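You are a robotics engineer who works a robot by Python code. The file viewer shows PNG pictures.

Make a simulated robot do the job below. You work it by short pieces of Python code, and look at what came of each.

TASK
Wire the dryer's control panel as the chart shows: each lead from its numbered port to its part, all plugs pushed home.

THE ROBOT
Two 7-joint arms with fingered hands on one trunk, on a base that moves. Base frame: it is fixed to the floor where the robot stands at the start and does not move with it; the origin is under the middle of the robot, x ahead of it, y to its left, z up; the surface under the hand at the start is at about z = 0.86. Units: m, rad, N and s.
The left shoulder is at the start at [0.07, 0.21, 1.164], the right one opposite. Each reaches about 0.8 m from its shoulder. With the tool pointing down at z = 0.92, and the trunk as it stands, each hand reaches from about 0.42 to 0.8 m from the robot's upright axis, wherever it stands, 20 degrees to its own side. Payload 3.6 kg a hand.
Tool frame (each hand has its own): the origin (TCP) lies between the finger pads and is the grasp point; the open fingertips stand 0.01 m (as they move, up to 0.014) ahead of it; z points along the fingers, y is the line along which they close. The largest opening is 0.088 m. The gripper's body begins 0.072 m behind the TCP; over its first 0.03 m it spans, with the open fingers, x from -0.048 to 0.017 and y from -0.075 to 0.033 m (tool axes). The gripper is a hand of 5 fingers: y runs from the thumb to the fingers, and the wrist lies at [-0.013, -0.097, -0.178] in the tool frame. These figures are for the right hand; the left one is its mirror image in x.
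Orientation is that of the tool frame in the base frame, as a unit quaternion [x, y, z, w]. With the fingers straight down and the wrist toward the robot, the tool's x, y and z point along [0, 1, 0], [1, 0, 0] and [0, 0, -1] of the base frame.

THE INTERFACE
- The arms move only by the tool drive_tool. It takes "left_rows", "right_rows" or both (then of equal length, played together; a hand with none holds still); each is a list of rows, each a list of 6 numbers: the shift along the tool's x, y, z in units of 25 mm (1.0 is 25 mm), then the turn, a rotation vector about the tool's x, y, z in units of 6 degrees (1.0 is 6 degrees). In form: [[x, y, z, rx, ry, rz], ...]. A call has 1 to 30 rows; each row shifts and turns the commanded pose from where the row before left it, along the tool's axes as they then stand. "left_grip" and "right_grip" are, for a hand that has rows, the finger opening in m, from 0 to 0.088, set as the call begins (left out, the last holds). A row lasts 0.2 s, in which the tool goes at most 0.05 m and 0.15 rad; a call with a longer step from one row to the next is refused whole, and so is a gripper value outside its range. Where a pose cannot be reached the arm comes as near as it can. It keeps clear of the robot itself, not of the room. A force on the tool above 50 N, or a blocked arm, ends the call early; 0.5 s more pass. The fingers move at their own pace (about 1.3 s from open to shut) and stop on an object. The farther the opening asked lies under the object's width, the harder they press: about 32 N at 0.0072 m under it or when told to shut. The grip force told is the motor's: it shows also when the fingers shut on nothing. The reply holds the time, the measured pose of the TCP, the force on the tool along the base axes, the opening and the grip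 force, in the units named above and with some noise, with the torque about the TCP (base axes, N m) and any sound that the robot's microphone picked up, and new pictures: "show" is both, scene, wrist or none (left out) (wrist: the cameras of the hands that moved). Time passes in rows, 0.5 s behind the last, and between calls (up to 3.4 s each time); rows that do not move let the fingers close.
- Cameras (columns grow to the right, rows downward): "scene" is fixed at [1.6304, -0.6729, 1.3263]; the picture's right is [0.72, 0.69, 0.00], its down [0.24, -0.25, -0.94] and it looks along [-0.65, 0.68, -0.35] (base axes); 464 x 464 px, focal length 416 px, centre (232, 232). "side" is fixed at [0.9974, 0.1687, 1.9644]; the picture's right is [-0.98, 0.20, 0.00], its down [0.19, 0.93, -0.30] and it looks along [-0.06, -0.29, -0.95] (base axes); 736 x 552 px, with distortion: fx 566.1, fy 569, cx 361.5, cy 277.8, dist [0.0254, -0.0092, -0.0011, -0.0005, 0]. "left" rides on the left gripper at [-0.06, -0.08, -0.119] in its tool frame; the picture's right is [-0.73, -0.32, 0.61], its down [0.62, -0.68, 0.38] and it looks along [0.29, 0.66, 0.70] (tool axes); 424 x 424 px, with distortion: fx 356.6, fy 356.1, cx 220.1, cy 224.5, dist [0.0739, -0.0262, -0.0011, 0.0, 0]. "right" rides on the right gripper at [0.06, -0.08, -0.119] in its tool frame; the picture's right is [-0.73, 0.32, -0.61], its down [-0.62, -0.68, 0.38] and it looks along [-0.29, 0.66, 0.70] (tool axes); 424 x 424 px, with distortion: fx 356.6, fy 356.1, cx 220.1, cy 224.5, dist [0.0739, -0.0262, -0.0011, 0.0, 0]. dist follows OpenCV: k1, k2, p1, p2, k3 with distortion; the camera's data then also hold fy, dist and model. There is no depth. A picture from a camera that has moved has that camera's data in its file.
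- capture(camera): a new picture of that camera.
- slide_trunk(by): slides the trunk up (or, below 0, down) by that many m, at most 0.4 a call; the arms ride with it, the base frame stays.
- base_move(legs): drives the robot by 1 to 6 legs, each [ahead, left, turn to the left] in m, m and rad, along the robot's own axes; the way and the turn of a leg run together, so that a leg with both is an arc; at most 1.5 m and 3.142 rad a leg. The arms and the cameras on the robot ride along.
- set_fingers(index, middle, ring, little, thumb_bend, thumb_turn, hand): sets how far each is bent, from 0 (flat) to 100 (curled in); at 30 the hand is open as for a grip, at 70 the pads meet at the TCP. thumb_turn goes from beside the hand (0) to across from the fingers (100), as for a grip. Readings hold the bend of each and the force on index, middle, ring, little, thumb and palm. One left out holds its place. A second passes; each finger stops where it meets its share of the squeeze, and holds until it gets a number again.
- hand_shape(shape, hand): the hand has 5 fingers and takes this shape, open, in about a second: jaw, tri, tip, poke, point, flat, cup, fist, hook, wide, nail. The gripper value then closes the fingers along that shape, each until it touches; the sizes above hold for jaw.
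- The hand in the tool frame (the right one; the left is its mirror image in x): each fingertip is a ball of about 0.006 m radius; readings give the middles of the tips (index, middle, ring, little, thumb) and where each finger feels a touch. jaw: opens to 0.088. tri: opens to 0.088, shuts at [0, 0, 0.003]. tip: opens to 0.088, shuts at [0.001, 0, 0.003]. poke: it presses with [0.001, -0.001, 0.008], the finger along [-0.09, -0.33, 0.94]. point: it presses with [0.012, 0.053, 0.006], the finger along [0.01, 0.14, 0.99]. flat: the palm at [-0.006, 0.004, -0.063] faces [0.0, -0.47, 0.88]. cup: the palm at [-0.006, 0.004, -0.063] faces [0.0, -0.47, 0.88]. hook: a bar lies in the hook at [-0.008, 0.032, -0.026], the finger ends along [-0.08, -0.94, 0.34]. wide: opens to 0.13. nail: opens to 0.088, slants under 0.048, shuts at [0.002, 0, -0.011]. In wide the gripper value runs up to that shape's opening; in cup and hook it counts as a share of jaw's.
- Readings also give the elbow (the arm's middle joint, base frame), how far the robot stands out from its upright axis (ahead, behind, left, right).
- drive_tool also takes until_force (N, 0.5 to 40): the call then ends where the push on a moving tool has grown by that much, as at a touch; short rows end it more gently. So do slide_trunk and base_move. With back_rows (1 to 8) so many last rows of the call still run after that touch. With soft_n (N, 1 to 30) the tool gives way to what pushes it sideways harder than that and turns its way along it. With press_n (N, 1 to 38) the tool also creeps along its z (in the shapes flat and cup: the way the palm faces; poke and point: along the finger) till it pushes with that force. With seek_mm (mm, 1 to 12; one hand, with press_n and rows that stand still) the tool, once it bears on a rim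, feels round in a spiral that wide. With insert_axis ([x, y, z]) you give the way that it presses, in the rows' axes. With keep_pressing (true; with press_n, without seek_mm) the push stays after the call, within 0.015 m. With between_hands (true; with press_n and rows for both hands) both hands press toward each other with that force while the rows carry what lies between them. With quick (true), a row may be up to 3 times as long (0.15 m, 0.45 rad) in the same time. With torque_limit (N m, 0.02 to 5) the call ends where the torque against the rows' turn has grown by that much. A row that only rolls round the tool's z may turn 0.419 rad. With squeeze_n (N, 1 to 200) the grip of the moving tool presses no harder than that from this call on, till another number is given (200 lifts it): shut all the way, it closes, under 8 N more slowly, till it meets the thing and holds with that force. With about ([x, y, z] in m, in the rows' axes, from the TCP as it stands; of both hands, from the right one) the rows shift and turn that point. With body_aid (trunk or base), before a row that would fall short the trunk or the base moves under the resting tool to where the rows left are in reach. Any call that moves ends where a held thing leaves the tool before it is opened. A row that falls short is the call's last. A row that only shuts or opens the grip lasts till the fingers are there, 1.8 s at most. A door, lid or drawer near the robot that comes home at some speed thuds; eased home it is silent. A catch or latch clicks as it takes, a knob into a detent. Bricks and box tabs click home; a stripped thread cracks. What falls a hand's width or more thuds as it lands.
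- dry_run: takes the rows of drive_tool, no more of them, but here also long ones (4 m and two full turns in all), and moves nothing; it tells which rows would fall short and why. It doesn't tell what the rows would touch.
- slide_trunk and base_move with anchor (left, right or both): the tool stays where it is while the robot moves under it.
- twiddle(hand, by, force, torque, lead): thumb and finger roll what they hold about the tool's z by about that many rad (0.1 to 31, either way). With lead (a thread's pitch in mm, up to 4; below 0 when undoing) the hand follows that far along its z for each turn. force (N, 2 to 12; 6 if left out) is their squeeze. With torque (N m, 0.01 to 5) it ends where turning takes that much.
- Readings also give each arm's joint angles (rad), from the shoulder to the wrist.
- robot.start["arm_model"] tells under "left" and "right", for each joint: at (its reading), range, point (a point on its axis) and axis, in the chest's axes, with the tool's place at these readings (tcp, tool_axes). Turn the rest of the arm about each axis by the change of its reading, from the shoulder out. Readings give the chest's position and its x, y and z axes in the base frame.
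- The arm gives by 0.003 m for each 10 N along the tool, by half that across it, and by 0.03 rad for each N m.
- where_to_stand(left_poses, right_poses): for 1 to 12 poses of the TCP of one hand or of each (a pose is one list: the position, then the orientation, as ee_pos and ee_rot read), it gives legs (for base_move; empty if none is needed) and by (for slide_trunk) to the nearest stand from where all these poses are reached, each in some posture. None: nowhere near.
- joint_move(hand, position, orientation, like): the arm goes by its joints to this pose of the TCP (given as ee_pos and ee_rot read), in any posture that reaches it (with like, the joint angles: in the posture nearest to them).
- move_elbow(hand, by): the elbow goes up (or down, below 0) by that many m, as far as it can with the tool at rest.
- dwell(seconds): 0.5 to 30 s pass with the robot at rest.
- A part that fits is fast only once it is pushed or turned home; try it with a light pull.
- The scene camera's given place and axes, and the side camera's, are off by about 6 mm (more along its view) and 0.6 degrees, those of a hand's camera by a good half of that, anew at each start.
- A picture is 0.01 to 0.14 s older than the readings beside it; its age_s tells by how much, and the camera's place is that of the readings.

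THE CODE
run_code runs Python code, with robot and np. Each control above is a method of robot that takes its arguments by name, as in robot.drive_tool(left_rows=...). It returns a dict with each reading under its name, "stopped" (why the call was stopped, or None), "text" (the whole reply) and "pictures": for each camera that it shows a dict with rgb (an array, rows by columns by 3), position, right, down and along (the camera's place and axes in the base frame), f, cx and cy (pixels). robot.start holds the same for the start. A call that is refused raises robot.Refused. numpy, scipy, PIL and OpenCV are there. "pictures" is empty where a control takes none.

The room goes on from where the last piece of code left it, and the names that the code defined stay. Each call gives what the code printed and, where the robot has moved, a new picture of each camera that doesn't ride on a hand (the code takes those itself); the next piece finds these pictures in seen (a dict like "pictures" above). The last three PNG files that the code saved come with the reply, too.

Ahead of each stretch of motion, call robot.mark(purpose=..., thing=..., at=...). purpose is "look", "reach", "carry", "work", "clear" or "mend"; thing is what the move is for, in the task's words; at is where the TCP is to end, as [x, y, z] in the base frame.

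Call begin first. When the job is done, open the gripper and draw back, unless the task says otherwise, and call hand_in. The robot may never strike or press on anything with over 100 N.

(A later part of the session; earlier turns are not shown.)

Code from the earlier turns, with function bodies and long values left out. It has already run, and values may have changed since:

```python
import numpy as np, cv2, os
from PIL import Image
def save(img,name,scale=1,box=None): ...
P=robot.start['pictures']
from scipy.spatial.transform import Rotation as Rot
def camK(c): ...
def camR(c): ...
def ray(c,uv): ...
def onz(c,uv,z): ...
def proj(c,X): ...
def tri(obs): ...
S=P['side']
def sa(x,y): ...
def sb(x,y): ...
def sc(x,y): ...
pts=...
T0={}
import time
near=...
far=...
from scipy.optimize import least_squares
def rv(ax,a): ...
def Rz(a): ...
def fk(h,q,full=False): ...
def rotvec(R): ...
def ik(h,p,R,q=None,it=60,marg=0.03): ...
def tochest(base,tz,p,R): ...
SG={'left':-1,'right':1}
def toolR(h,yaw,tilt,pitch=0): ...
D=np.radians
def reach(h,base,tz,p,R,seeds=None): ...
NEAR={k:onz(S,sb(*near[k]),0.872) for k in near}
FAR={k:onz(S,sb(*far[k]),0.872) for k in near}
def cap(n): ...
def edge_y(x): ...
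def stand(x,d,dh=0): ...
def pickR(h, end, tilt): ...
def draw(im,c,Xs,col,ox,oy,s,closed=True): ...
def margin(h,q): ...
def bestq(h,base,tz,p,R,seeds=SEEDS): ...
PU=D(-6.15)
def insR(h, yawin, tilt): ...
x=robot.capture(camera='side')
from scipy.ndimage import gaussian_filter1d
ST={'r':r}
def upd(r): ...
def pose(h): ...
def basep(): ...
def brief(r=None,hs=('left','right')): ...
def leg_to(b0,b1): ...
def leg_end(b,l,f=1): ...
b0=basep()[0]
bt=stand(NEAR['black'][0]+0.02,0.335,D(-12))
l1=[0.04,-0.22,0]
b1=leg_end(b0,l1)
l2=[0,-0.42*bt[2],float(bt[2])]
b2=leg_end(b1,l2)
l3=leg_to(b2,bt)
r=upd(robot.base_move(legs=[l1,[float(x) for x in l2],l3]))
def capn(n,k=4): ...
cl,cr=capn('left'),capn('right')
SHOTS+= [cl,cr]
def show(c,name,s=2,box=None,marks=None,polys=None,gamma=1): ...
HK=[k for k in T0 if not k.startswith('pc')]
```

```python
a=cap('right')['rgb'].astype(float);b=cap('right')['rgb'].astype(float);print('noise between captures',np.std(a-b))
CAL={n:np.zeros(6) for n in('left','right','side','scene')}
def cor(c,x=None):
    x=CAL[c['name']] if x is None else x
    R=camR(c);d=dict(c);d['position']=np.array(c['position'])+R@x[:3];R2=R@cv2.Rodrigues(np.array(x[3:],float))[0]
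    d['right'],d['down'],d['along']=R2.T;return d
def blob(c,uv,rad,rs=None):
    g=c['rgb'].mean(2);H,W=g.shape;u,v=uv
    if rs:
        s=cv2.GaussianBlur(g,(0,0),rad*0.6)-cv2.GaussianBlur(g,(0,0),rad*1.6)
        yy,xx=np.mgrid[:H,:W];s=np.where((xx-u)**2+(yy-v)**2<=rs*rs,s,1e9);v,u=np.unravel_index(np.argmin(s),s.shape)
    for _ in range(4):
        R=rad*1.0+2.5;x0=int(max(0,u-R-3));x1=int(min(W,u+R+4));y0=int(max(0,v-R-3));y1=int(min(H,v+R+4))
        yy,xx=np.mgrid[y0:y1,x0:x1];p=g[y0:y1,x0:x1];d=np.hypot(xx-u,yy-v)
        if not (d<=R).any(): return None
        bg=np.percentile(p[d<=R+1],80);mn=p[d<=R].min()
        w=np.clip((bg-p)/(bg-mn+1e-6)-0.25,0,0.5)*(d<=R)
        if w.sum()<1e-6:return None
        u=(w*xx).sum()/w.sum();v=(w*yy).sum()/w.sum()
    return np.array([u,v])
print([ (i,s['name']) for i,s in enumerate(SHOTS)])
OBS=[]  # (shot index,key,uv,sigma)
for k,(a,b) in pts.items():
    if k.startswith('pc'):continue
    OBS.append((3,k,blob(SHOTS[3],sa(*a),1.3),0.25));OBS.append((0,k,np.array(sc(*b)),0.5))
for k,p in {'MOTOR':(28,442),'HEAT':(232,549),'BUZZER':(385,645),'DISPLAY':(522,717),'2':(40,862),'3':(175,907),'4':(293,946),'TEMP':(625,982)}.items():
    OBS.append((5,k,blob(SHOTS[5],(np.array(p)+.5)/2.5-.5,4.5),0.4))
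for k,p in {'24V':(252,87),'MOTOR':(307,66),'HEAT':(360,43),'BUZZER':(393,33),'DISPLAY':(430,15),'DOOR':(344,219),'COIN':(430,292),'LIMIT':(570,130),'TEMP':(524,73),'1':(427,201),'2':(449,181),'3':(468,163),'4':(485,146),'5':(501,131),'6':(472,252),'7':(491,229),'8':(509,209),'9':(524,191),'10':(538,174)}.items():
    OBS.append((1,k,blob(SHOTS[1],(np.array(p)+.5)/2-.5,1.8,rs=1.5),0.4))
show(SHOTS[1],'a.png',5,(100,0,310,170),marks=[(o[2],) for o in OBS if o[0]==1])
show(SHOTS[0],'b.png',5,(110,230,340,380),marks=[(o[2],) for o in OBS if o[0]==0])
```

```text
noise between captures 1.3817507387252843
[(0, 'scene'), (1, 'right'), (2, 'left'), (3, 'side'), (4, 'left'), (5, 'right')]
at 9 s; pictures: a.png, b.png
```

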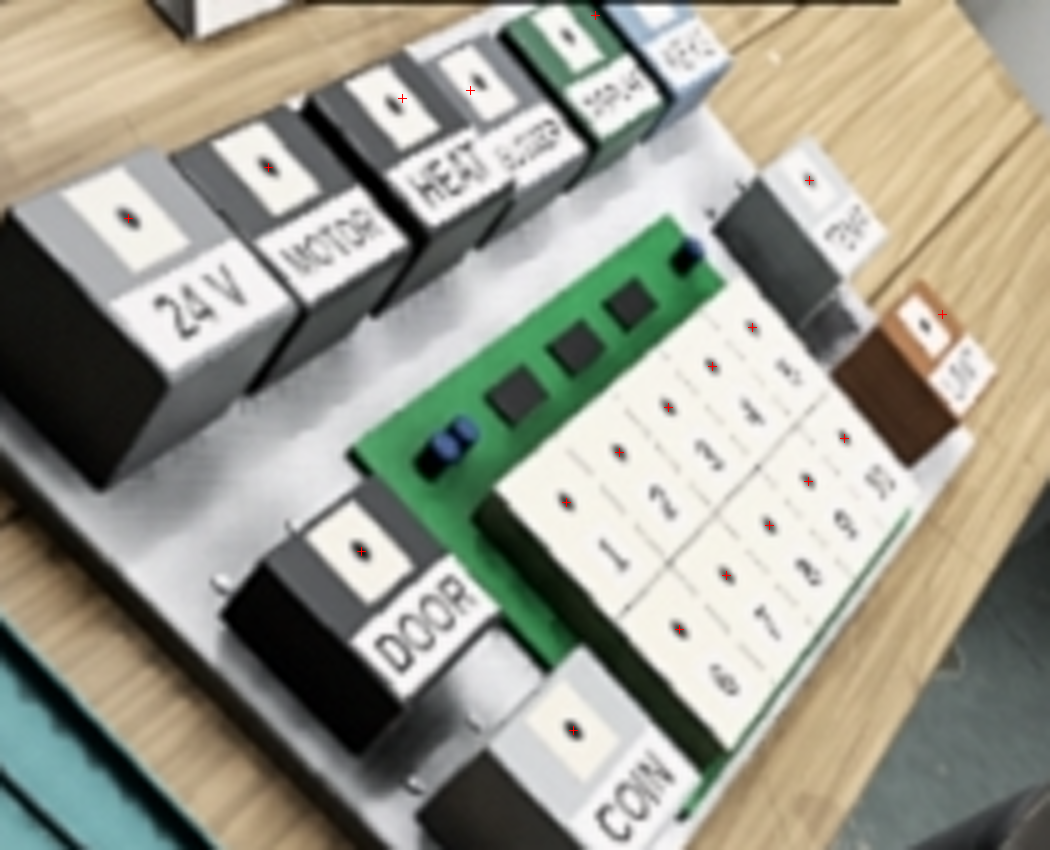

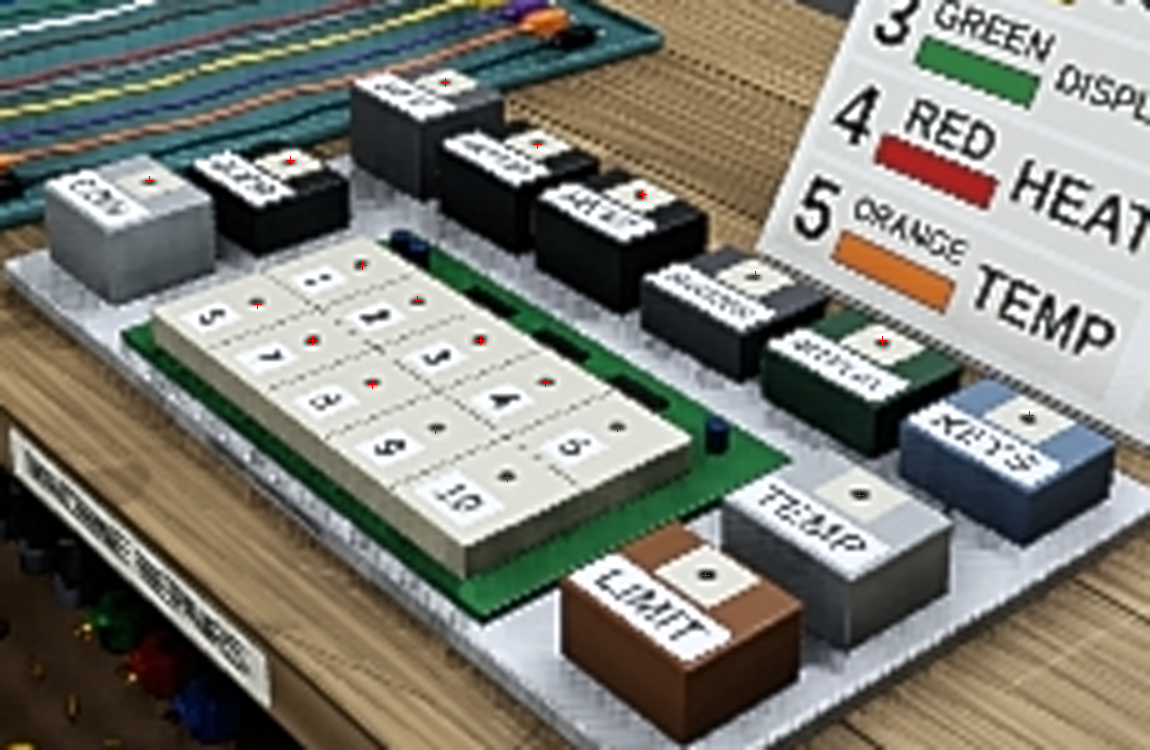

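```python
fix={'HEAT':(394,104),'BUZZER':(478,82),'DISPLAY':(569,37),'LIMIT':(925,326)}
OBS=[(i,k,(np.array(fix[k])+.5)/5-.5+[100,0],0.5) if (i==1 and k in fix) else (i,k,uv,s) for i,k,uv,s in OBS]
DIM=dict(L=0.024,W=0.014,H=0.012,Lp=0.010,rp=0.002,Lr=0.011,r1=0.0037,r2=0.0028,rc=0.002)
def fproj(c):
    R=camR(c);o=np.array(c['position']);K,d=camK(c)
    def f(X):
        Y=(X-o)@R;x=Y[:,0]/Y[:,2];y=Y[:,1]/Y[:,2];r2=x*x+y*y;k=1+d[0]*r2+d[1]*r2*r2
        return np.c_[K[0,0]*(x*k+2*d[2]*x*y+d[3]*(r2+2*x*x))+K[0,2],K[1,1]*(y*k+d[2]*(r2+2*y*y)+2*d[3]*x*y)+K[1,2]]
    return f
# plug frame: x along pin, y across (pinch), z up when lying; origin at the body's middle
def plug_polys(c,p,R,dm,f=None):
    f=f or fproj(c);o=(np.array(c['position'])-p)@R;h=np.array([dm['L'],dm['W'],dm['H']])/2
    W=lambda X:f(np.array(X)@R.T+p)
    a=np.linspace(0,2*np.pi,14,endpoint=False);cs=np.c_[np.cos(a),np.sin(a)]
    def cyl(x0,r0,x1,r1):
        q=W(np.r_[np.c_[np.full(14,x0),cs*r0],np.c_[np.full(14,x1),cs*r1]]);return q[cv2.convexHull(q.astype(np.float32),returnPoints=False).ravel()]
    faces=[]
    for ax in range(3):
        for s in(-1,1):
            if s*o[ax]>h[ax]:
                i,j=[k for k in range(3) if k!=ax];V=np.zeros((4,3));V[:,ax]=s*h[ax];V[:,i]=np.array([-1,1,1,-1])*h[i];V[:,j]=np.array([-1,-1,1,1])*h[j]
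                faces.append(('f%d'%ax,W(V)))
    pin=[('pin',cyl(h[0],dm['rp'],h[0]+dm['Lp'],dm['rp']*0.9))]
    rel=[('rel',cyl(-h[0],dm['r1'],-h[0]-dm['Lr'],dm['r2']))];cab=[('rel',cyl(-h[0]-dm['Lr'],dm['rc'],-h[0]-dm['Lr']-0.012,dm['rc']))]
    if o[0]>h[0]: return cab+rel+faces+pin
    if o[0]<-h[0]: return pin+faces+rel+cab
    return pin+cab+rel+faces
LAB={'f0':0,'f1':1,'f2':2,'pin':3,'rel':4}
def plug_basis(polys,box,sig,ss=6):
    x0,y0,x1,y1=box;w,h=x1-x0,y1-y0;M=np.zeros((6,h,w),np.float32);M[5]=1
    for n,q in polys:
        m=np.zeros((h*ss,w*ss),np.uint8);cv2.fillConvexPoly(m,np.round(((q-[x0,y0]+.5)*ss-.5)*256).astype(np.int32),255,cv2.LINE_8,8)
        m=cv2.resize(m.astype(np.float32)/255,(w,h),interpolation=cv2.INTER_AREA)
        if n in('f0','f1','f2'):
            rest=M[[3,4,5]].sum(0);k=np.clip(1-m/np.maximum(rest,1e-6),0,1);M[[3,4,5]]*=k
        else: M*=(1-m)
        M[LAB[n]]+=m
    return np.array([cv2.GaussianBlur(m,(0,0),sig) for m in M])
def plug_res(c,p,R,dm,box,mask,sig,f,shadow=True):
    B=plug_basis(plug_polys(c,p,R,dm,f),box,sig);x0,y0,x1,y1=box
    I=c['rgb'][y0:y1,x0:x1]
    cols=list(B[:5])+[B[5]]
    if shadow:
        h=np.array([dm['L'],dm['W'],dm['H']])/2
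        for (ox,oy) in((0,0.005),(0,-0.005),(0.004,0),(-0.004,0)):
            q=f((np.array([[-1,-1,-1],[1,-1,-1],[1,1,-1],[-1,1,-1]])*h+[ox,oy,0])@R.T+p)
            m=np.zeros(((y1-y0)*3,(x1-x0)*3),np.uint8);cv2.fillConvexPoly(m,np.round(((q-[x0,y0]+.5)*3-.5)*256).astype(np.int32),255,cv2.LINE_8,8)
            sc_=c['f']/np.linalg.norm(p-c['position'])
            cols.append(B[5]*cv2.GaussianBlur(cv2.resize(m.astype(np.float32)/255,(x1-x0,y1-y0),interpolation=cv2.INTER_AREA),(0,0),max(0.002*sc_,0.8)))
    A=np.array([x[mask] for x in cols]).T;y=I[mask]
    co=np.linalg.solve(A.T@A+1e-3*np.eye(A.shape[1]),A.T@y)
    for _ in range(2):
        e=np.linalg.norm(y-A@co,axis=1);w=1/np.sqrt(1+(e/25)**2);co=np.linalg.solve((A.T*w)@A+1e-3*np.eye(A.shape[1]),(A.T*w)@y)
    e=y-A@co;n=np.linalg.norm(e,axis=1,keepdims=True)
    return (e/(1+(n/25)**2)**0.25).ravel()
def plug_mask(c,p,R,dm,grow,f,occ=None):
    ps=plug_polys(c,p,R,dm,f);al=np.vstack([q for n,q in ps]);H,W=c['rgb'].shape[:2]
    box=[max(0,int(al[:,0].min()-grow-3)),max(0,int(al[:,1].min()-grow-3)),min(W,int(al[:,0].max()+grow+4)),min(H,int(al[:,1].max()+grow+4))]
    m=np.zeros((box[3]-box[1],box[2]-box[0]),np.uint8)
    cabi=0 if ps[0][0]=='rel' else (len(ps)-1 if ps[-1][0]=='rel' else 1)
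    for i,(n,q) in enumerate(ps):
        if i!=cabi: cv2.fillConvexPoly(m,np.round(q-box[:2]).astype(np.int32),1)
    m=cv2.dilate(m,cv2.getStructuringElement(cv2.MORPH_ELLIPSE,(2*grow+1,2*grow+1)))>0
    if occ is not None: m&=~occ[box[1]:box[3],box[0]:box[2]]
    return box,m
def gn(fun,x,step,it=8):
    x=np.array(x,float);step=np.array(step,float);r=fun(x);lam=1e-3
    for _ in range(it):
        J=np.array([(fun(x+np.eye(len(x))[i]*step[i])-fun(x-np.eye(len(x))[i]*step[i]))/2 for i in range(len(x))]).T
        Hh=J.T@J;ok=False
        for _ in range(4):
            d=-np.linalg.solve(Hh+lam*np.diag(np.diag(Hh))+1e-6*np.eye(len(x)),J.T@r)
            c2=[(fun(x+m*d*step),m) for m in(1,2)];r2,m=min(c2,key=lambda t:t[0]@t[0])
            if r2@r2<r@r: x=x+m*d*step;r=r2;ok=True;lam/=3;break
            lam=lam*10+0.01
        if not ok or np.abs(d).max()<0.05:break
    return x,np.sqrt(np.mean(r**2))
SIG={'left':1.15,'right':0.9,'side':0.7,'scene':0.6}
def fit_flat(c,xy,yaw,z,dm,occ=None,grow=4,rounds=2):
    f=fproj(c);x=np.r_[xy,yaw];px=np.linalg.norm(np.r_[xy,z]-c['position'])/c['f']
    for k in range(rounds):
        box,m=plug_mask(c,np.r_[x[:2],z],Rz(x[2]),dm,grow,f,occ)
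        x,e=gn(lambda x:plug_res(c,np.r_[x[:2],z],Rz(x[2]),dm,box,m,SIG[c['name']],f),x,[px*0.4,px*0.4,px*0.4/0.015])
    return x,e
def wire(c,p,R,dm=None,col=(255,0,255)):
    return [(np.vstack([q,q[:1]]),col) for n,q in plug_polys(c,p,R,dm or DIM)]
c=SHOTS[1];init={'brown':(345,885),'red':(595,688),'yellow':(733,475),'purple':(822,342),'orange':(928,272),'white':(168,1065)}
ZP=0.870;F={};t=time.time()
for k,uv in init.items():
    X=onz(c,(np.array(uv)+.5)/6-.5+[0,190],ZP);F[k],e=fit_flat(c,X[:2],D(81+180),ZP,DIM);print(k,F[k][:2],np.degrees(F[k][2]),e)
print(time.time()-t)
show(c,'a.png',6,(0,210,190,400),polys=sum([wire(c,np.r_[F[k][:2],ZP],Rz(F[k][2])) for k in F],[]))
```

```text
brown [ 0.5625 -0.1562] 268.5693865375995 16.449404150219898
red [ 0.6078 -0.1707] 262.4837380994987 17.904491626664175
yellow [ 0.6534 -0.1706] 261.0567563713964 16.58154269211536
purple [ 0.6867 -0.1701] 265.4739284401201 18.384774631999996
orange [ 0.7135 -0.1801] 261.60912156132906 17.889487336499297
white [ 0.5329 -0.1511] 260.37664344081327 17.555022180428672
1.8768057823181152
at 9 s; pictures: a.png
```

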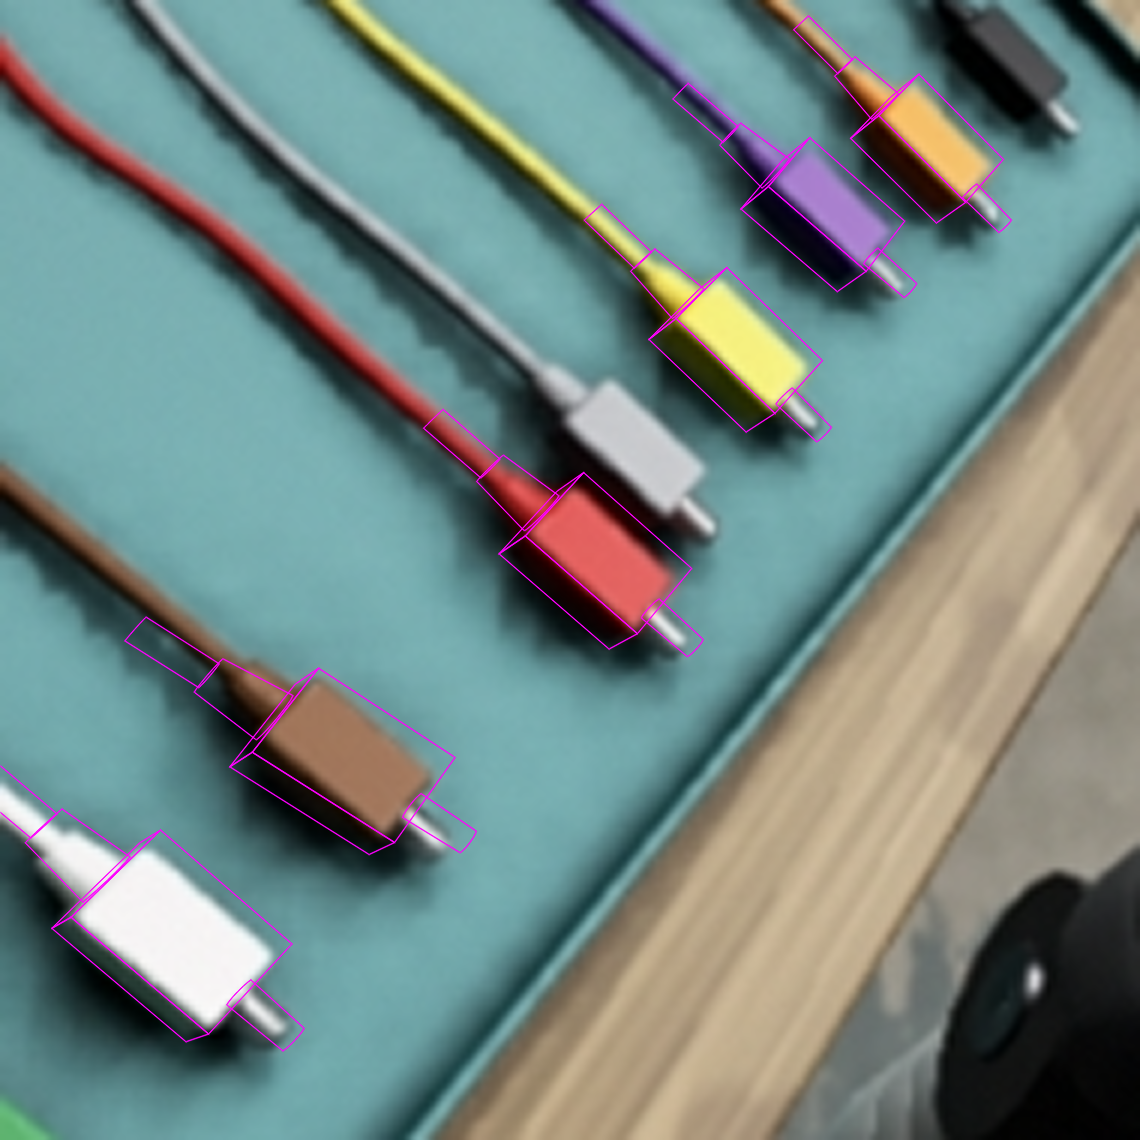

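```python
DIM.update(L=0.022,W=0.011,H=0.011,Lp=0.009,rp=0.0018,Lr=0.010,r1=0.0033,r2=0.0026,rc=0.0019)
VIEW={1:({'brown':(345,885),'red':(595,688),'yellow':(733,475),'purple':(822,342),'orange':(928,272),'white':(168,1065),'grey':(630,575),'black':(1010,180)},6,(0,190),'n'),
2:({'black':(217,158),'orange':(265,252),'purple':(290,362),'yellow':(375,473),'grey':(424,588),'red':(506,640),'brown':(588,892),'white':(678,1062),'green':(776,1255),'blue':(882,1478)},6,(260,140),'f'),
4:({'black':(772,437),'orange':(728,480),'purple':(686,514),'yellow':(646,564),'grey':(609,599),'red':(595,633),'brown':(532,683),'white':(494,722)},2.5,(0,0),'f')}
FF={}
def refit():
    for i,(ini,s,off,e_) in VIEW.items():
        c=SHOTS[i]
        for k,uv in ini.items():
            if (i,k) in FF: xy,yaw=FF[i,k][:2],FF[i,k][2]
            else: xy,yaw=onz(c,(np.array(uv)+.5)/s-.5+off,ZP)[:2],D(81+(180 if e_=='n' else 0))
            FF[i,k],e=fit_flat(c,xy,yaw,ZP,DIM,grow=3)
keys=['L','W','H','Lp','rp','Lr','r1','r2']
for it in range(3):
    refit()
    items=[]
    for (i,k),x in FF.items():
        if k in('black','grey','red'):continue
        c=SHOTS[i];f=fproj(c);p=np.r_[x[:2],ZP];items.append((c,p,Rz(x[2]),f)+plug_mask(c,p,Rz(x[2]),DIM,3,f))
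    def fun(x):
        dm=dict(DIM);dm.update(zip(keys,x[:8]))
        return np.concatenate([plug_res(c,p,R,dm,box,m,x[8] if c['name']=='left' else x[9],f) for c,p,R,f,box,m in items])
    x,e=gn(fun,[DIM[k] for k in keys]+[SIG['left'],SIG['right']],[0.0005,0.0005,0.0005,0.0005,0.0002,0.0005,0.0002,0.0002,0.1,0.1],it=4)
    DIM.update(zip(keys,x[:8]));SIG['left'],SIG['right']=x[8:];print(np.round(x[:8]*1000,2),x[8:],e)
for (i,k),x in FF.items(): print(i,k,x[:2],round(np.degrees(x[2]),1))
a=show(SHOTS[1],None,4,(0,190,200,400),polys=sum([wire(SHOTS[1],np.r_[x[:2],ZP],Rz(x[2])) for (i,k),x in FF.items() if i==1],[]))
b=show(SHOTS[4],None,4,(170,140,370,350),polys=sum([wire(SHOTS[4],np.r_[x[:2],ZP],Rz(x[2])) for (i,k),x in FF.items() if i==4],[]))
Image.fromarray(np.hstack([a,b])).save('a.png')
```

```text
[24.08 10.98 11.04  8.1   0.96  7.2   2.84  2.51] [1.104  0.7749] 13.250107938539184
[24.47 10.99 11.27  8.3   1.    6.48  2.83  2.62] [1.0823 0.7498] 12.753027535047526
[24.47 10.99 11.27  8.3   1.    6.48  2.83  2.62] [1.0823 0.7498] 12.701432039258084
1 brown [ 0.5622 -0.1558] 263.6
1 red [ 0.6072 -0.1706] 262.2
1 yellow [ 0.6523 -0.17  ] 259.3
1 purple [ 0.6861 -0.17  ] 262.7
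1 orange [ 0.7124 -0.179 ] 259.1
1 white [ 0.5322 -0.1506] 260.1
1 grey [ 0.6257 -0.1648] 261.2
1 black [ 0.7428 -0.1844] 264.9
2 black [0.8027 0.1764] 76.0
2 orange [0.7717 0.1809] 81.4
2 purple [0.7443 0.1913] 78.6
2 yellow [0.7099 0.1907] 85.3
2 grey [0.6826 0.1959] 85.3
2 red [0.6647 0.1902] 82.2
2 brown [0.6178 0.2053] 76.7
2 white [0.5878 0.2099] 81.8
2 green [0.5571 0.2149] 81.2
2 blue [0.526 0.22 ] 81.5
4 black [0.802  0.1738] 78.5
4 orange [0.7717 0.1787] 82.5
4 purple [0.7446 0.1885] 80.9
4 yellow [0.7098 0.1883] 82.7
4 grey [0.6819 0.1937] 83.6
4 red [0.6634 0.1879] 80.7
4 brown [0.6177 0.2023] 79.8
4 white [0.5862 0.2076] 82.5
at 9 s; pictures: a.png
```

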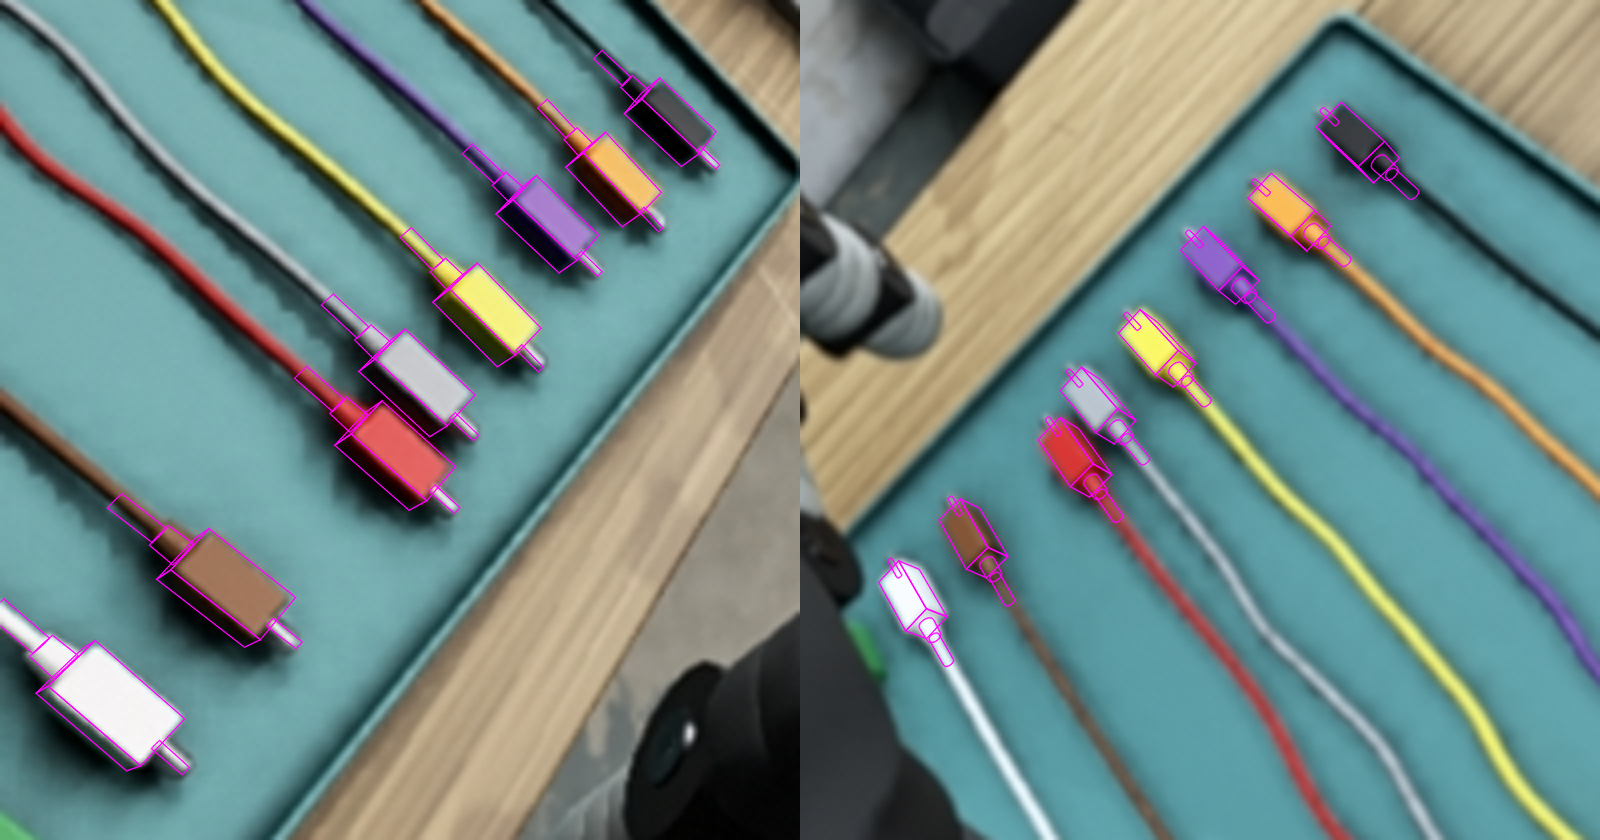

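```python
DIM.update(L=0.022,W=0.011,H=0.011,Lp=0.009,rp=0.0017,Lr=0.009,r1=0.0031,r2=0.0026,rc=0.0019);SIG.update(left=1.1,right=0.8)
refit()
OBS=[o for o in OBS if o[1] in HK]
for (i,k),x in FF.items(): OBS.append((i,k+VIEW[i][3],proj(SHOTS[i],np.r_[x[:2],ZP]),0.6))
for k in near:
    for e_,dct,yw in(('n',near,261),('f',far,81)):
        X=onz(S,sb(*dct[k]),ZP);x,e=fit_flat(SHOTS[3],X[:2],D(yw),ZP,DIM,grow=2,rounds=1);OBS.append((3,k+e_,proj(S,np.r_[x[:2],ZP]),0.4))
COL=list(near);PK=[k+e for k in COL for e in 'nf']
PARTS=['24V','MOTOR','HEAT','BUZZER','DISPLAY','KEYS','COIN','DOOR','LIMIT','TEMP']
CN=['left','right','side','scene']
def unpack(x):
    cal={n:x[6*i:6*i+6] for i,n in enumerate(CN)};x=x[24:]
    ox,oy,yaw,pu,pv,zp,qu,vb,us,v1,v2=x[:11];zs=x[11:21];zm=x[21];pl=x[22:62].reshape(-1,2);dev=x[62:82].reshape(-1,2)
    W=lambda u,v,z:np.r_[np.array([ox,oy])+Rz(yaw)[:2,:2]@[u,v],z];X={}
    for i in range(10): X[str(i+1)]=W((i%5-2)*pu,pv if i<5 else 0,zp)
    uv=[((i-2.5)*qu,vb) for i in range(6)]+[(-us,v1),(-us,v2),(us,v1),(us,v2)]
    for i,k in enumerate(PARTS): X[k]=W(uv[i][0]+dev[i,0],uv[i][1]+dev[i,1],zs[i])
    for i,k in enumerate(PK): X[k]=np.r_[pl[i],zm]
    return cal,X
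X0=np.r_[np.zeros(24),1.057,-0.211,PU,0.044,0.054,0.895,0.076,0.177,0.19,0.006,0.081,[T0[k][2] for k in PARTS],0.87,np.array([(NEAR if k[-1]=='n' else FAR)[k[:-1]][:2] for k in PK]).ravel(),np.zeros(20)]
PRI=np.r_[np.tile([.003,.003,.004,D(.35),D(.35),D(.35)],2),np.tile([.005,.005,.008,D(.6),D(.6),D(.6)],2)]
def ba(verbose=True):
    global XB,PT
    by={}
    for o in OBS: by.setdefault(o[0],[]).append(o)
    def fun(x,raw=False):
        cal,X=unpack(x);rs=[];out={}
        for i,os_ in by.items():
            c=cor(SHOTS[i],cal[SHOTS[i]['name']]);e=fproj(c)(np.array([X[o[1]] for o in os_]))-np.array([o[2] for o in os_]);out[i]=e
            rs.append((e/np.array([o[3] for o in os_])[:,None]).ravel())
        if raw:return out
        return np.r_[np.concatenate(rs),x[:24]/PRI,x[86:106]/0.0004]
    s=least_squares(fun,XB,x_scale=0.001,loss='soft_l1',f_scale=1.5);XB=s.x;cal,PT=unpack(XB);CAL.update(cal)
    if verbose:
        sd=np.sqrt(np.diag(np.linalg.pinv(s.jac.T@s.jac)))
        for i,n in enumerate(CN): print(n,np.round(cal[n][:3]*1000,1),np.round(np.degrees(cal[n][3:]),2),'sd',np.round(sd[6*i:6*i+3]*1000,1),np.round(np.degrees(sd[6*i+3:6*i+6]),2))
        print('panel',XB[24:35],'sd',sd[24:30]);print('z parts',XB[35:45],'plug z',XB[45],sd[45])
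        print({i:(SHOTS[i]['name'][0],len(e),round(float(np.sqrt((e**2).mean())),2)) for i,e in list(fun(XB,True).items())[-14:]})
XB=X0.copy();ba()
print(PT['blackn'],PT['blackf'])
```

```text
left [ 1.3 -0.6  1.7] [0.12 0.03 0.06] sd [2.1 2.  2.4] [0.24 0.24 0.22]
right [ 1.8  1.4 -5. ] [0.04 0.2  0.03] sd [2.1 2.  2.2] [0.12 0.17 0.16]
side [0.1 2.  5.6] [-0.24 -0.12  0.15] sd [3.1 3.7 4.2] [0.19 0.16 0.17]
scene [ 1.5 -0.3  0.9] [-0.04  0.16 -0.29] sd [3.7 3.6 5.4] [0.2  0.19 0.23]
panel [ 1.0592 -0.2056 -0.1062  0.0441  0.0542  0.8929  0.0762  0.1766  0.1905  0.0061  0.0813] sd [0.0016 0.002  0.0031 0.0002 0.0003 0.0029]
z parts [0.9171 0.9092 0.9095 0.8972 0.8975 0.8978 0.9109 0.8992 0.903  0.9032] plug z 0.8684393043862899 0.003033977220861356
{3: ('s', 40, 0.11), 0: ('s', 20, 0.19), 5: ('r', 8, 0.06), 1: ('r', 27, 0.13), 2: ('l', 10, 0.24), 4: ('l', 8, 0.22)}
[ 0.7453 -0.1881  0.8684] [0.8039 0.1749 0.8684]
at 9 s; pictures: none, as the robot has not moved
```

```python
from scipy.spatial.transform import Slerp
def path_poses(start,wps,n=None,v=0.035,w=0.125,smooth=0.12,ease=True):
    ps=np.array([start[0]]+[a for a,b in wps]);Rs=[start[1]]+[b for a,b in wps]
    cost=np.array([max(np.linalg.norm(ps[i+1]-ps[i])/v,np.linalg.norm(rotvec(Rs[i].T@Rs[i+1]))/w,1e-3) for i in range(len(wps))])
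    s=np.r_[0,np.cumsum(cost)];tot=s[-1]
    if n is None: return int(np.ceil(tot*(1.15 if ease else 1)))
    N=400;u=np.linspace(0,tot,N)
    pp=np.array([np.interp(u,s,ps[:,k]) for k in range(3)]).T
    qq=Slerp(s,Rot.from_matrix(np.array(Rs)))(np.clip(u,0,tot)).as_quat()
    for i in range(1,N):
        if qq[i]@qq[i-1]<0:qq[i]*=-1
    if len(wps)>1 and smooth>0:
        sg=min(smooth*N/2,0.33*cost.min()/tot*N+1);pad=int(4*sg)+2
        def sm(a):
            e=np.vstack([2*a[0]-a[pad:0:-1],a,2*a[-1]-a[-2:-pad-2:-1]]);return gaussian_filter1d(e,sg,axis=0)[pad:-pad]
        pp=sm(pp);qq=sm(qq)
    k=np.arange(n)+.5
    vel=np.minimum(1,np.minimum(k/1.6,(n-k)/2.2)) if ease else np.ones(n)
    t=np.cumsum(vel)/vel.sum()*(N-1)
    out=[]
    for x in t:
        i=min(int(x),N-2);a=x-i;out.append((pp[i]*(1-a)+pp[i+1]*a,Rot.from_quat(qq[i]*(1-a)+qq[i+1]*a).as_matrix()))
    return out
def to_rows(start,poses):
    p,R=start;rows=[]
    for p2,R2 in poses:
        rows.append([float(x) for x in np.r_[R.T@(p2-p)/0.025,rotvec(R.T@R2)/D(6)]]);p,R=p2,R2
    return rows
def plan(wl=None,wr=None,n=None,nmin=1,**kw):
    W={h:w for h,w in(('left',wl),('right',wr)) if w}
    n=n or max([path_poses(pose(h),w,**kw) for h,w in W.items()]+[nmin])
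    while True:
        rows={h+'_rows':to_rows(pose(h),path_poses(pose(h),w,n=n,**kw)) for h,w in W.items()}
        a=np.vstack(list(rows.values()))
        if np.linalg.norm(a[:,:3],axis=1).max()*0.025<0.048 and np.linalg.norm(a[:,3:],axis=1).max()*D(6)<0.146: return rows
        n+=1
def dry(rows):
    x=robot.dry_run(**rows);print('dry',len(next(iter(rows.values()))),'rows:',x['text']);return x
def go(rows,**kw):
    r=upd(robot.drive_tool(**rows,**kw));return r
def mark(purpose,thing,at): robot.mark(purpose=purpose,thing=thing,at=[round(float(x),4) for x in at])
TIPC={'left':np.array([-0.0005,0,0.003]),'right':np.array([0.0005,0,0.003])}
BACK=0.003
def grasp_pose(h,end,c,yaw,tilt,dz=0.0012):
    # c: plug middle, yaw: heading of its pin
    a=np.array([np.cos(yaw),np.sin(yaw),0]);lead=yaw if end=='f' else yaw-np.pi
    R=toolR(h,lead+SG[h]*np.pi/2,tilt if end=='f' else -tilt)
    return np.array(c)-a*BACK+[0,0,dz]-R@TIPC[h],R
TF,TN=D(50),D(37)
gl=grasp_pose('left','f',PT['blackf'],D(81),TF);gr=grasp_pose('right','n',PT['blackn'],D(261),TN)
Z=np.array([0,0,1.])
print(gl,gr)
rows=plan([(gl[0]+0.05*Z,gl[1])],[(gr[0]+0.05*Z,gr[1])]);dry(rows)
rows2=plan([(gl[0]+0.05*Z,gl[1]),gl],[(gr[0]+0.05*Z,gr[1]),gr]);dry(rows2)
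```

```text
(array([0.8032, 0.17  , 0.872 ]), array([[ 0.1006,  0.9877,  0.1198],
       [ 0.6349, -0.1564,  0.7566],
       [ 0.766 ,  0.    , -0.6428]])) (array([ 0.7461, -0.1829,  0.8717]), array([[-0.1249, -0.9877, -0.0941],
       [-0.7888,  0.1564, -0.5944],
       [ 0.6018,  0.    , -0.7986]]))
dry 17 rows: every row is in reach
left fingertips at the last pose, as now bent (base frame): [[0.852, 0.163, 0.92], [0.796, 0.144, 0.952], [0.794, 0.148, 0.967], [0.793, 0.15, 0.978], [0.754, 0.177, 0.921]]
right fingertips at the last pose, as now bent (base frame): [[0.698, -0.177, 0.921], [0.754, -0.155, 0.949], [0.759, -0.141, 0.947], [0.762, -0.129, 0.945], [0.796, -0.192, 0.922]]
dry 19 rows: every row is in reach
left fingertips at the last pose, as now bent (base frame): [[0.852, 0.163, 0.87], [0.796, 0.144, 0.902], [0.794, 0.148, 0.917], [0.793, 0.15, 0.929], [0.754, 0.177, 0.871]]
right fingertips at the last pose, as now bent (base frame): [[0.698, -0.177, 0.871], [0.754, -0.155, 0.899], [0.759, -0.14, 0.897], [0.762, -0.129, 0.895], [0.796, -0.192, 0.872]]
at 9 s; pictures: scene, side
```

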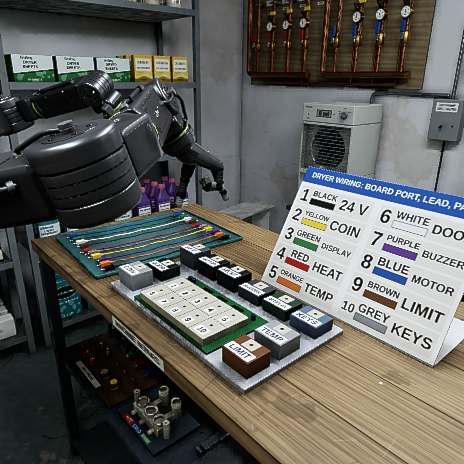

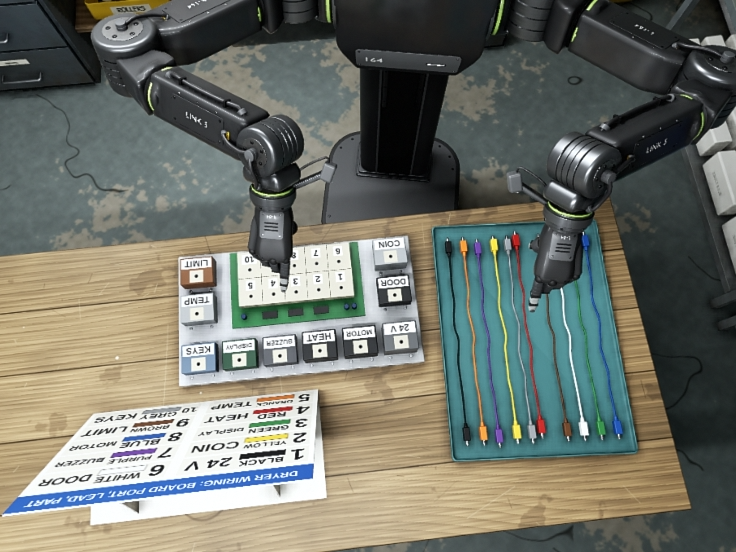

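```python
mark('reach','black lead',gr[0])
rows=plan([(gl[0]+0.05*Z,gl[1])],[(gr[0]+0.05*Z,gr[1])])
r=go(rows,left_grip=0.019,right_grip=0.019);brief()
def perr(h,g):
    p,R=pose(h);print(h,'err mm',np.round((p-g[0])*1000,1),'deg',np.round(np.degrees(rotvec(R@g[1].T)),2),'elbow',ST['r'][h+'_elbow'])
perr('left',(gl[0]+0.05*Z,gl[1]));perr('right',(gr[0]+0.05*Z,gr[1]))
cl,cr=capn('left',3),capn('right',3);SHOTS+=[cl,cr];print(len(SHOTS))
def plugpose(k): return PT[k],Rz(D(81 if k[-1]=='f' else 261))
a=show(cl,None,2,polys=sum([wire(cor(cl),*plugpose(k+'f')) for k in COL[:5]],[]));b=show(cr,None,2,polys=sum([wire(cor(cr),*plugpose(k+'n')) for k in COL],[]))
Image.fromarray(np.hstack([a,b])).save('a.png')
```

```text
t 14.0 stopped: None | base [ 0.7342 -0.6181  1.2724] 0.004 odo [0.7348, -0.6162, 1.275]
  left p [0.8017 0.1684 0.9213] F [-0.9, 0.0, -0.1] T [0.02, 0.04, 0.0] open 0.0181 grip 0.1 tips [0.0002, 0.015, 0.0029] [-0.0005, -0.016, 0.0024] ff [0.1, 0.0, 0.0, 0.1, 0.0, 0.0] q [ 1.31  0.47 -1.46  0.85  1.93 -0.45 -1.73]
  right p [ 0.7454 -0.1837  0.9228] F [-1.7, -0.2, 0.4] T [-0.01, 0.02, 0.01] open 0.0173 grip 0.1 tips [0.0002, 0.0153, 0.0029] [-0.0004, -0.0159, 0.0029] ff [0.0, 0.1, 0.0, 0.0, 0.0, 0.0] q [ 1.36  0.05 -1.59  1.07  2.28 -1.31 -0.64]
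   > left joints allow a turn about the tool's z of: [0.524, -1.92]
   > right joints allow a turn about the tool's z of: [2.094, -0.175]
left err mm [-1.5 -1.6 -0.7] deg [ 0.03 -0.07 -0.07] elbow [0.5287, -0.1913, 1.0953]
right err mm [-0.7 -0.8  1.1] deg [ 0.12  0.16 -0.21] elbow [1.0332, -0.3192, 1.1027]
8
at 14 s; pictures: scene, side, a.png
```

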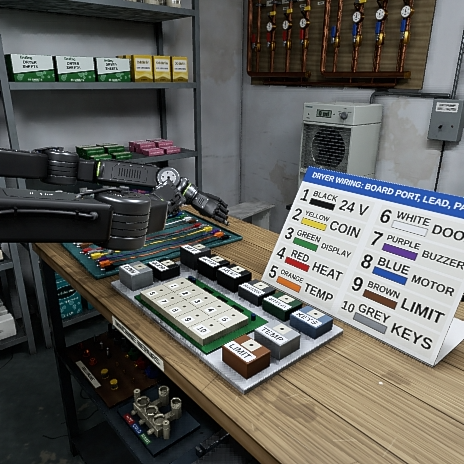

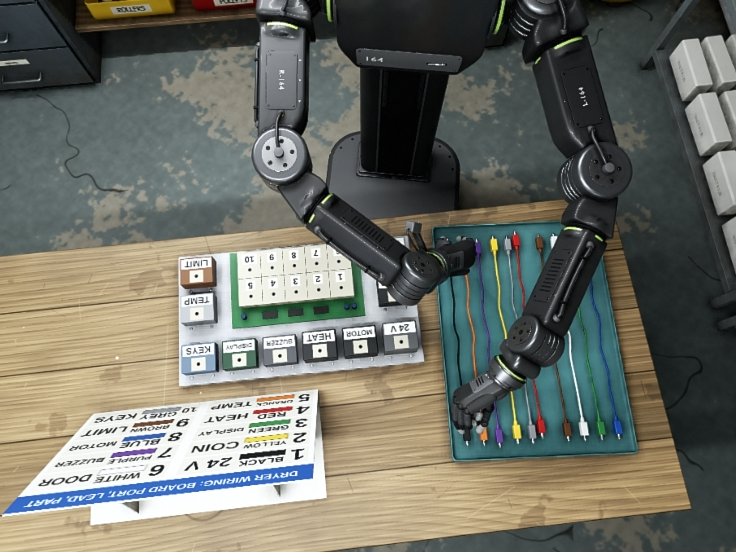

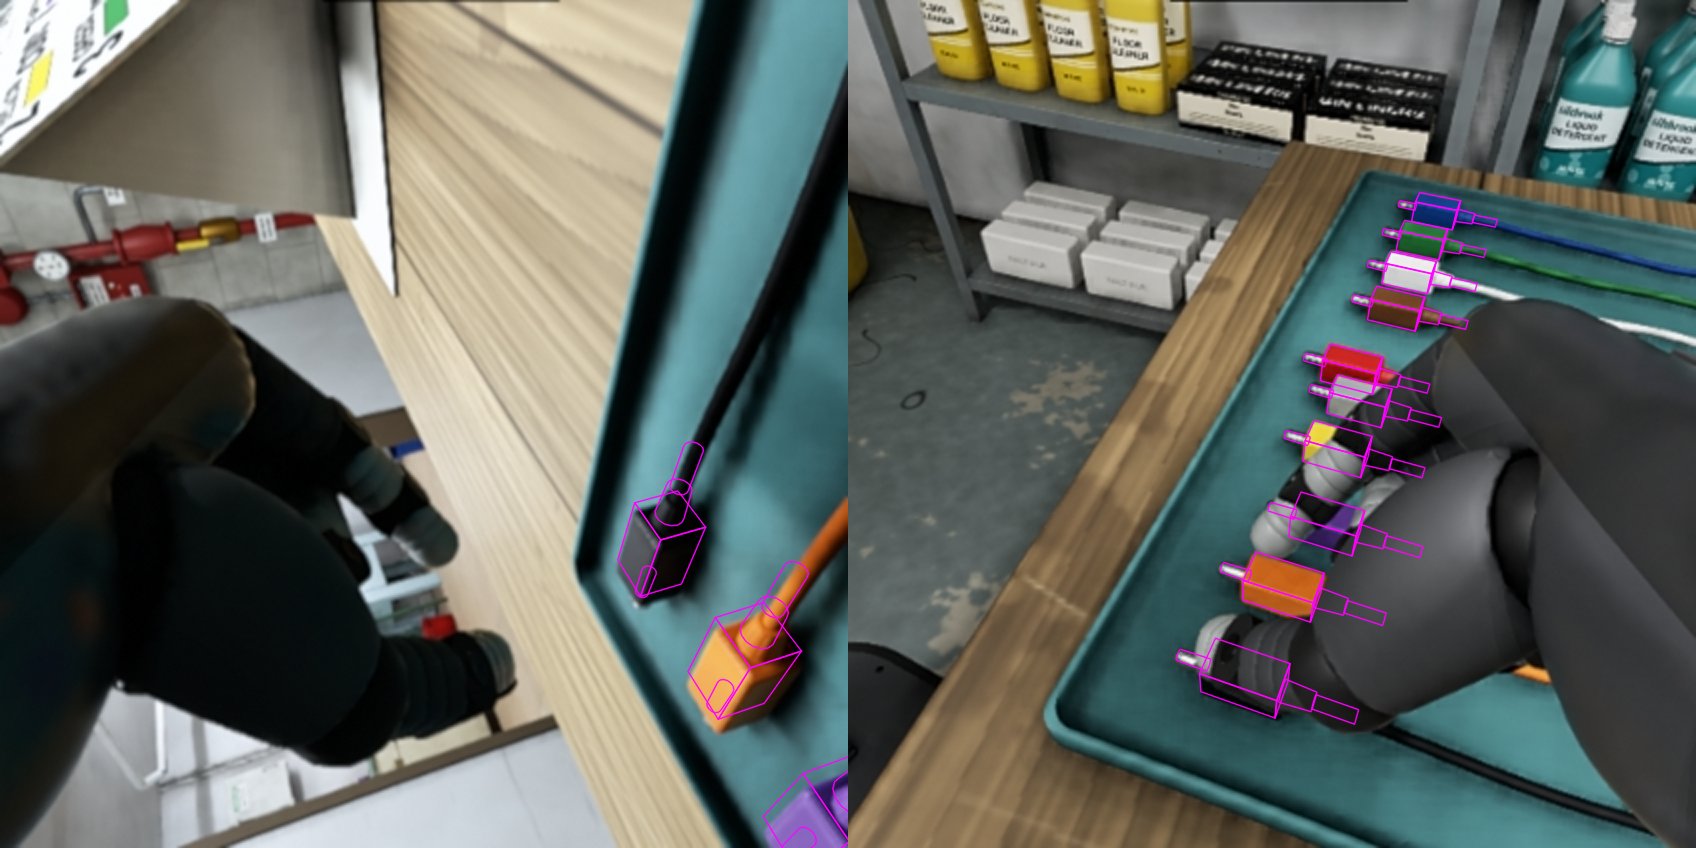

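```python
def polymask(poly,s=2,off=0):
    m=np.zeros((424,424),np.uint8);cv2.fillPoly(m,[np.round((np.array(poly,float)-[off,0])/s).astype(np.int32)],1);return m>0
OCC={'left':polymask([(0,345),(100,305),(200,292),(240,315),(330,395),(400,465),(435,505),(463,540),(455,565),(425,572),(385,545),(372,590),(385,630),(490,622),(518,645),(520,690),(470,722),(390,745),(340,772),(290,760),(130,700),(60,848),(0,848)]),
'right':polymask([(1696,345),(1580,305),(1500,294),(1455,318),(1385,385),(1335,418),(1295,462),(1268,505),(1246,525),(1250,555),(1280,562),(1312,530),(1352,535),(1318,580),(1308,615),(1230,608),(1198,622),(1192,655),(1235,690),(1290,712),(1340,738),(1400,728),(1560,660),(1640,848),(1696,848)],off=848)}
def addplug(i,k,occ=None,sig=0.6,grow=4,pr=True):
    c=cor(SHOTS[i]);p,R=plugpose(k);x,e=fit_flat(c,p[:2],np.arctan2(R[1,0],R[0,0]),p[2],DIM,occ,grow=grow,rounds=2)
    OBS[:]=[o for o in OBS if not(o[0]==i and o[1]==k)];OBS.append((i,k,proj(c,np.r_[x[:2],p[2]]),sig))
    if pr:print(i,k,'d mm',np.round((x[:2]-p[:2])*1000,1),'yaw',round(np.degrees(x[2])%180,1),'e',round(e,1))
    return np.r_[x[:2],p[2]],Rz(x[2])
fl=[addplug(6,k,OCC['left'],grow=7) for k in('blackf','orangef')]
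fr=[addplug(7,k+'n',OCC['right']) for k in('orange','red','brown','white','green','blue')]
a=show(SHOTS[6],None,6,(290,215,424,385),polys=sum([wire(cor(SHOTS[6]),*x) for x in fl],[]),gamma=0.7);b=show(SHOTS[7],None,4,(150,90,340,345),polys=sum([wire(cor(SHOTS[7]),*x) for x in fr],[]))
Image.fromarray(np.hstack([a,b])).save('a.png')
ba();print(PT['blackn'],PT['blackf'])
```

```text
6 blackf d mm [-1.1  1.8] yaw 82.1 e 12.4
6 orangef d mm [-1.1  2.5] yaw 83.1 e 16.1
7 orangen d mm [ 0.4 -0.5] yaw 80.5 e 8.8
7 redn d mm [-0.5 -0.1] yaw 81.7 e 17.7
7 brownn d mm [-0.5  0. ] yaw 79.3 e 15.2
7 whiten d mm [-0.4  0.4] yaw 81.9 e 13.3
7 greenn d mm [2.  0.3] yaw 77.4 e 14.6
7 bluen d mm [-0.6 -0.8] yaw 82.5 e 9.5
left [-0.3 -3.   2.3] [-0.09  0.18  0.09] sd [1.6 1.  1.5] [0.17 0.13 0.18]
right [ 2.4  0.7 -5.6] [0.05 0.18 0.05] sd [1.1 0.9 1.1] [0.08 0.14 0.12]
side [0.9 3.1 5.8] [-0.18 -0.15  0.17] sd [2.8 3.7 1.3] [0.19 0.14 0.09]
scene [ 1.2 -1.1  1.8] [-0.01  0.18 -0.3 ] sd [3.1 3.2 2.7] [0.2  0.17 0.21]
panel [ 1.0589 -0.2053 -0.1064  0.0441  0.0542  0.8942  0.0761  0.1765  0.1903  0.0061  0.0812] sd [0.0007 0.0006 0.0017 0.0001 0.0003 0.0014]
z parts [0.9184 0.9106 0.9108 0.8986 0.8988 0.8991 0.9121 0.9005 0.9042 0.9045] plug z 0.8697126825098777 0.0011949962206284678
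{3: ('s', 40, 0.11), 0: ('s', 20, 0.19), 5: ('r', 8, 0.06), 1: ('r', 27, 0.15), 2: ('l', 10, 0.25), 4: ('l', 8, 0.25), 6: ('l', 2, 0.18), 7: ('r', 6, 0.27)}
[ 0.7453 -0.1877  0.8697] [0.8038 0.1747 0.8697]
at 14 s; pictures: a.png
```

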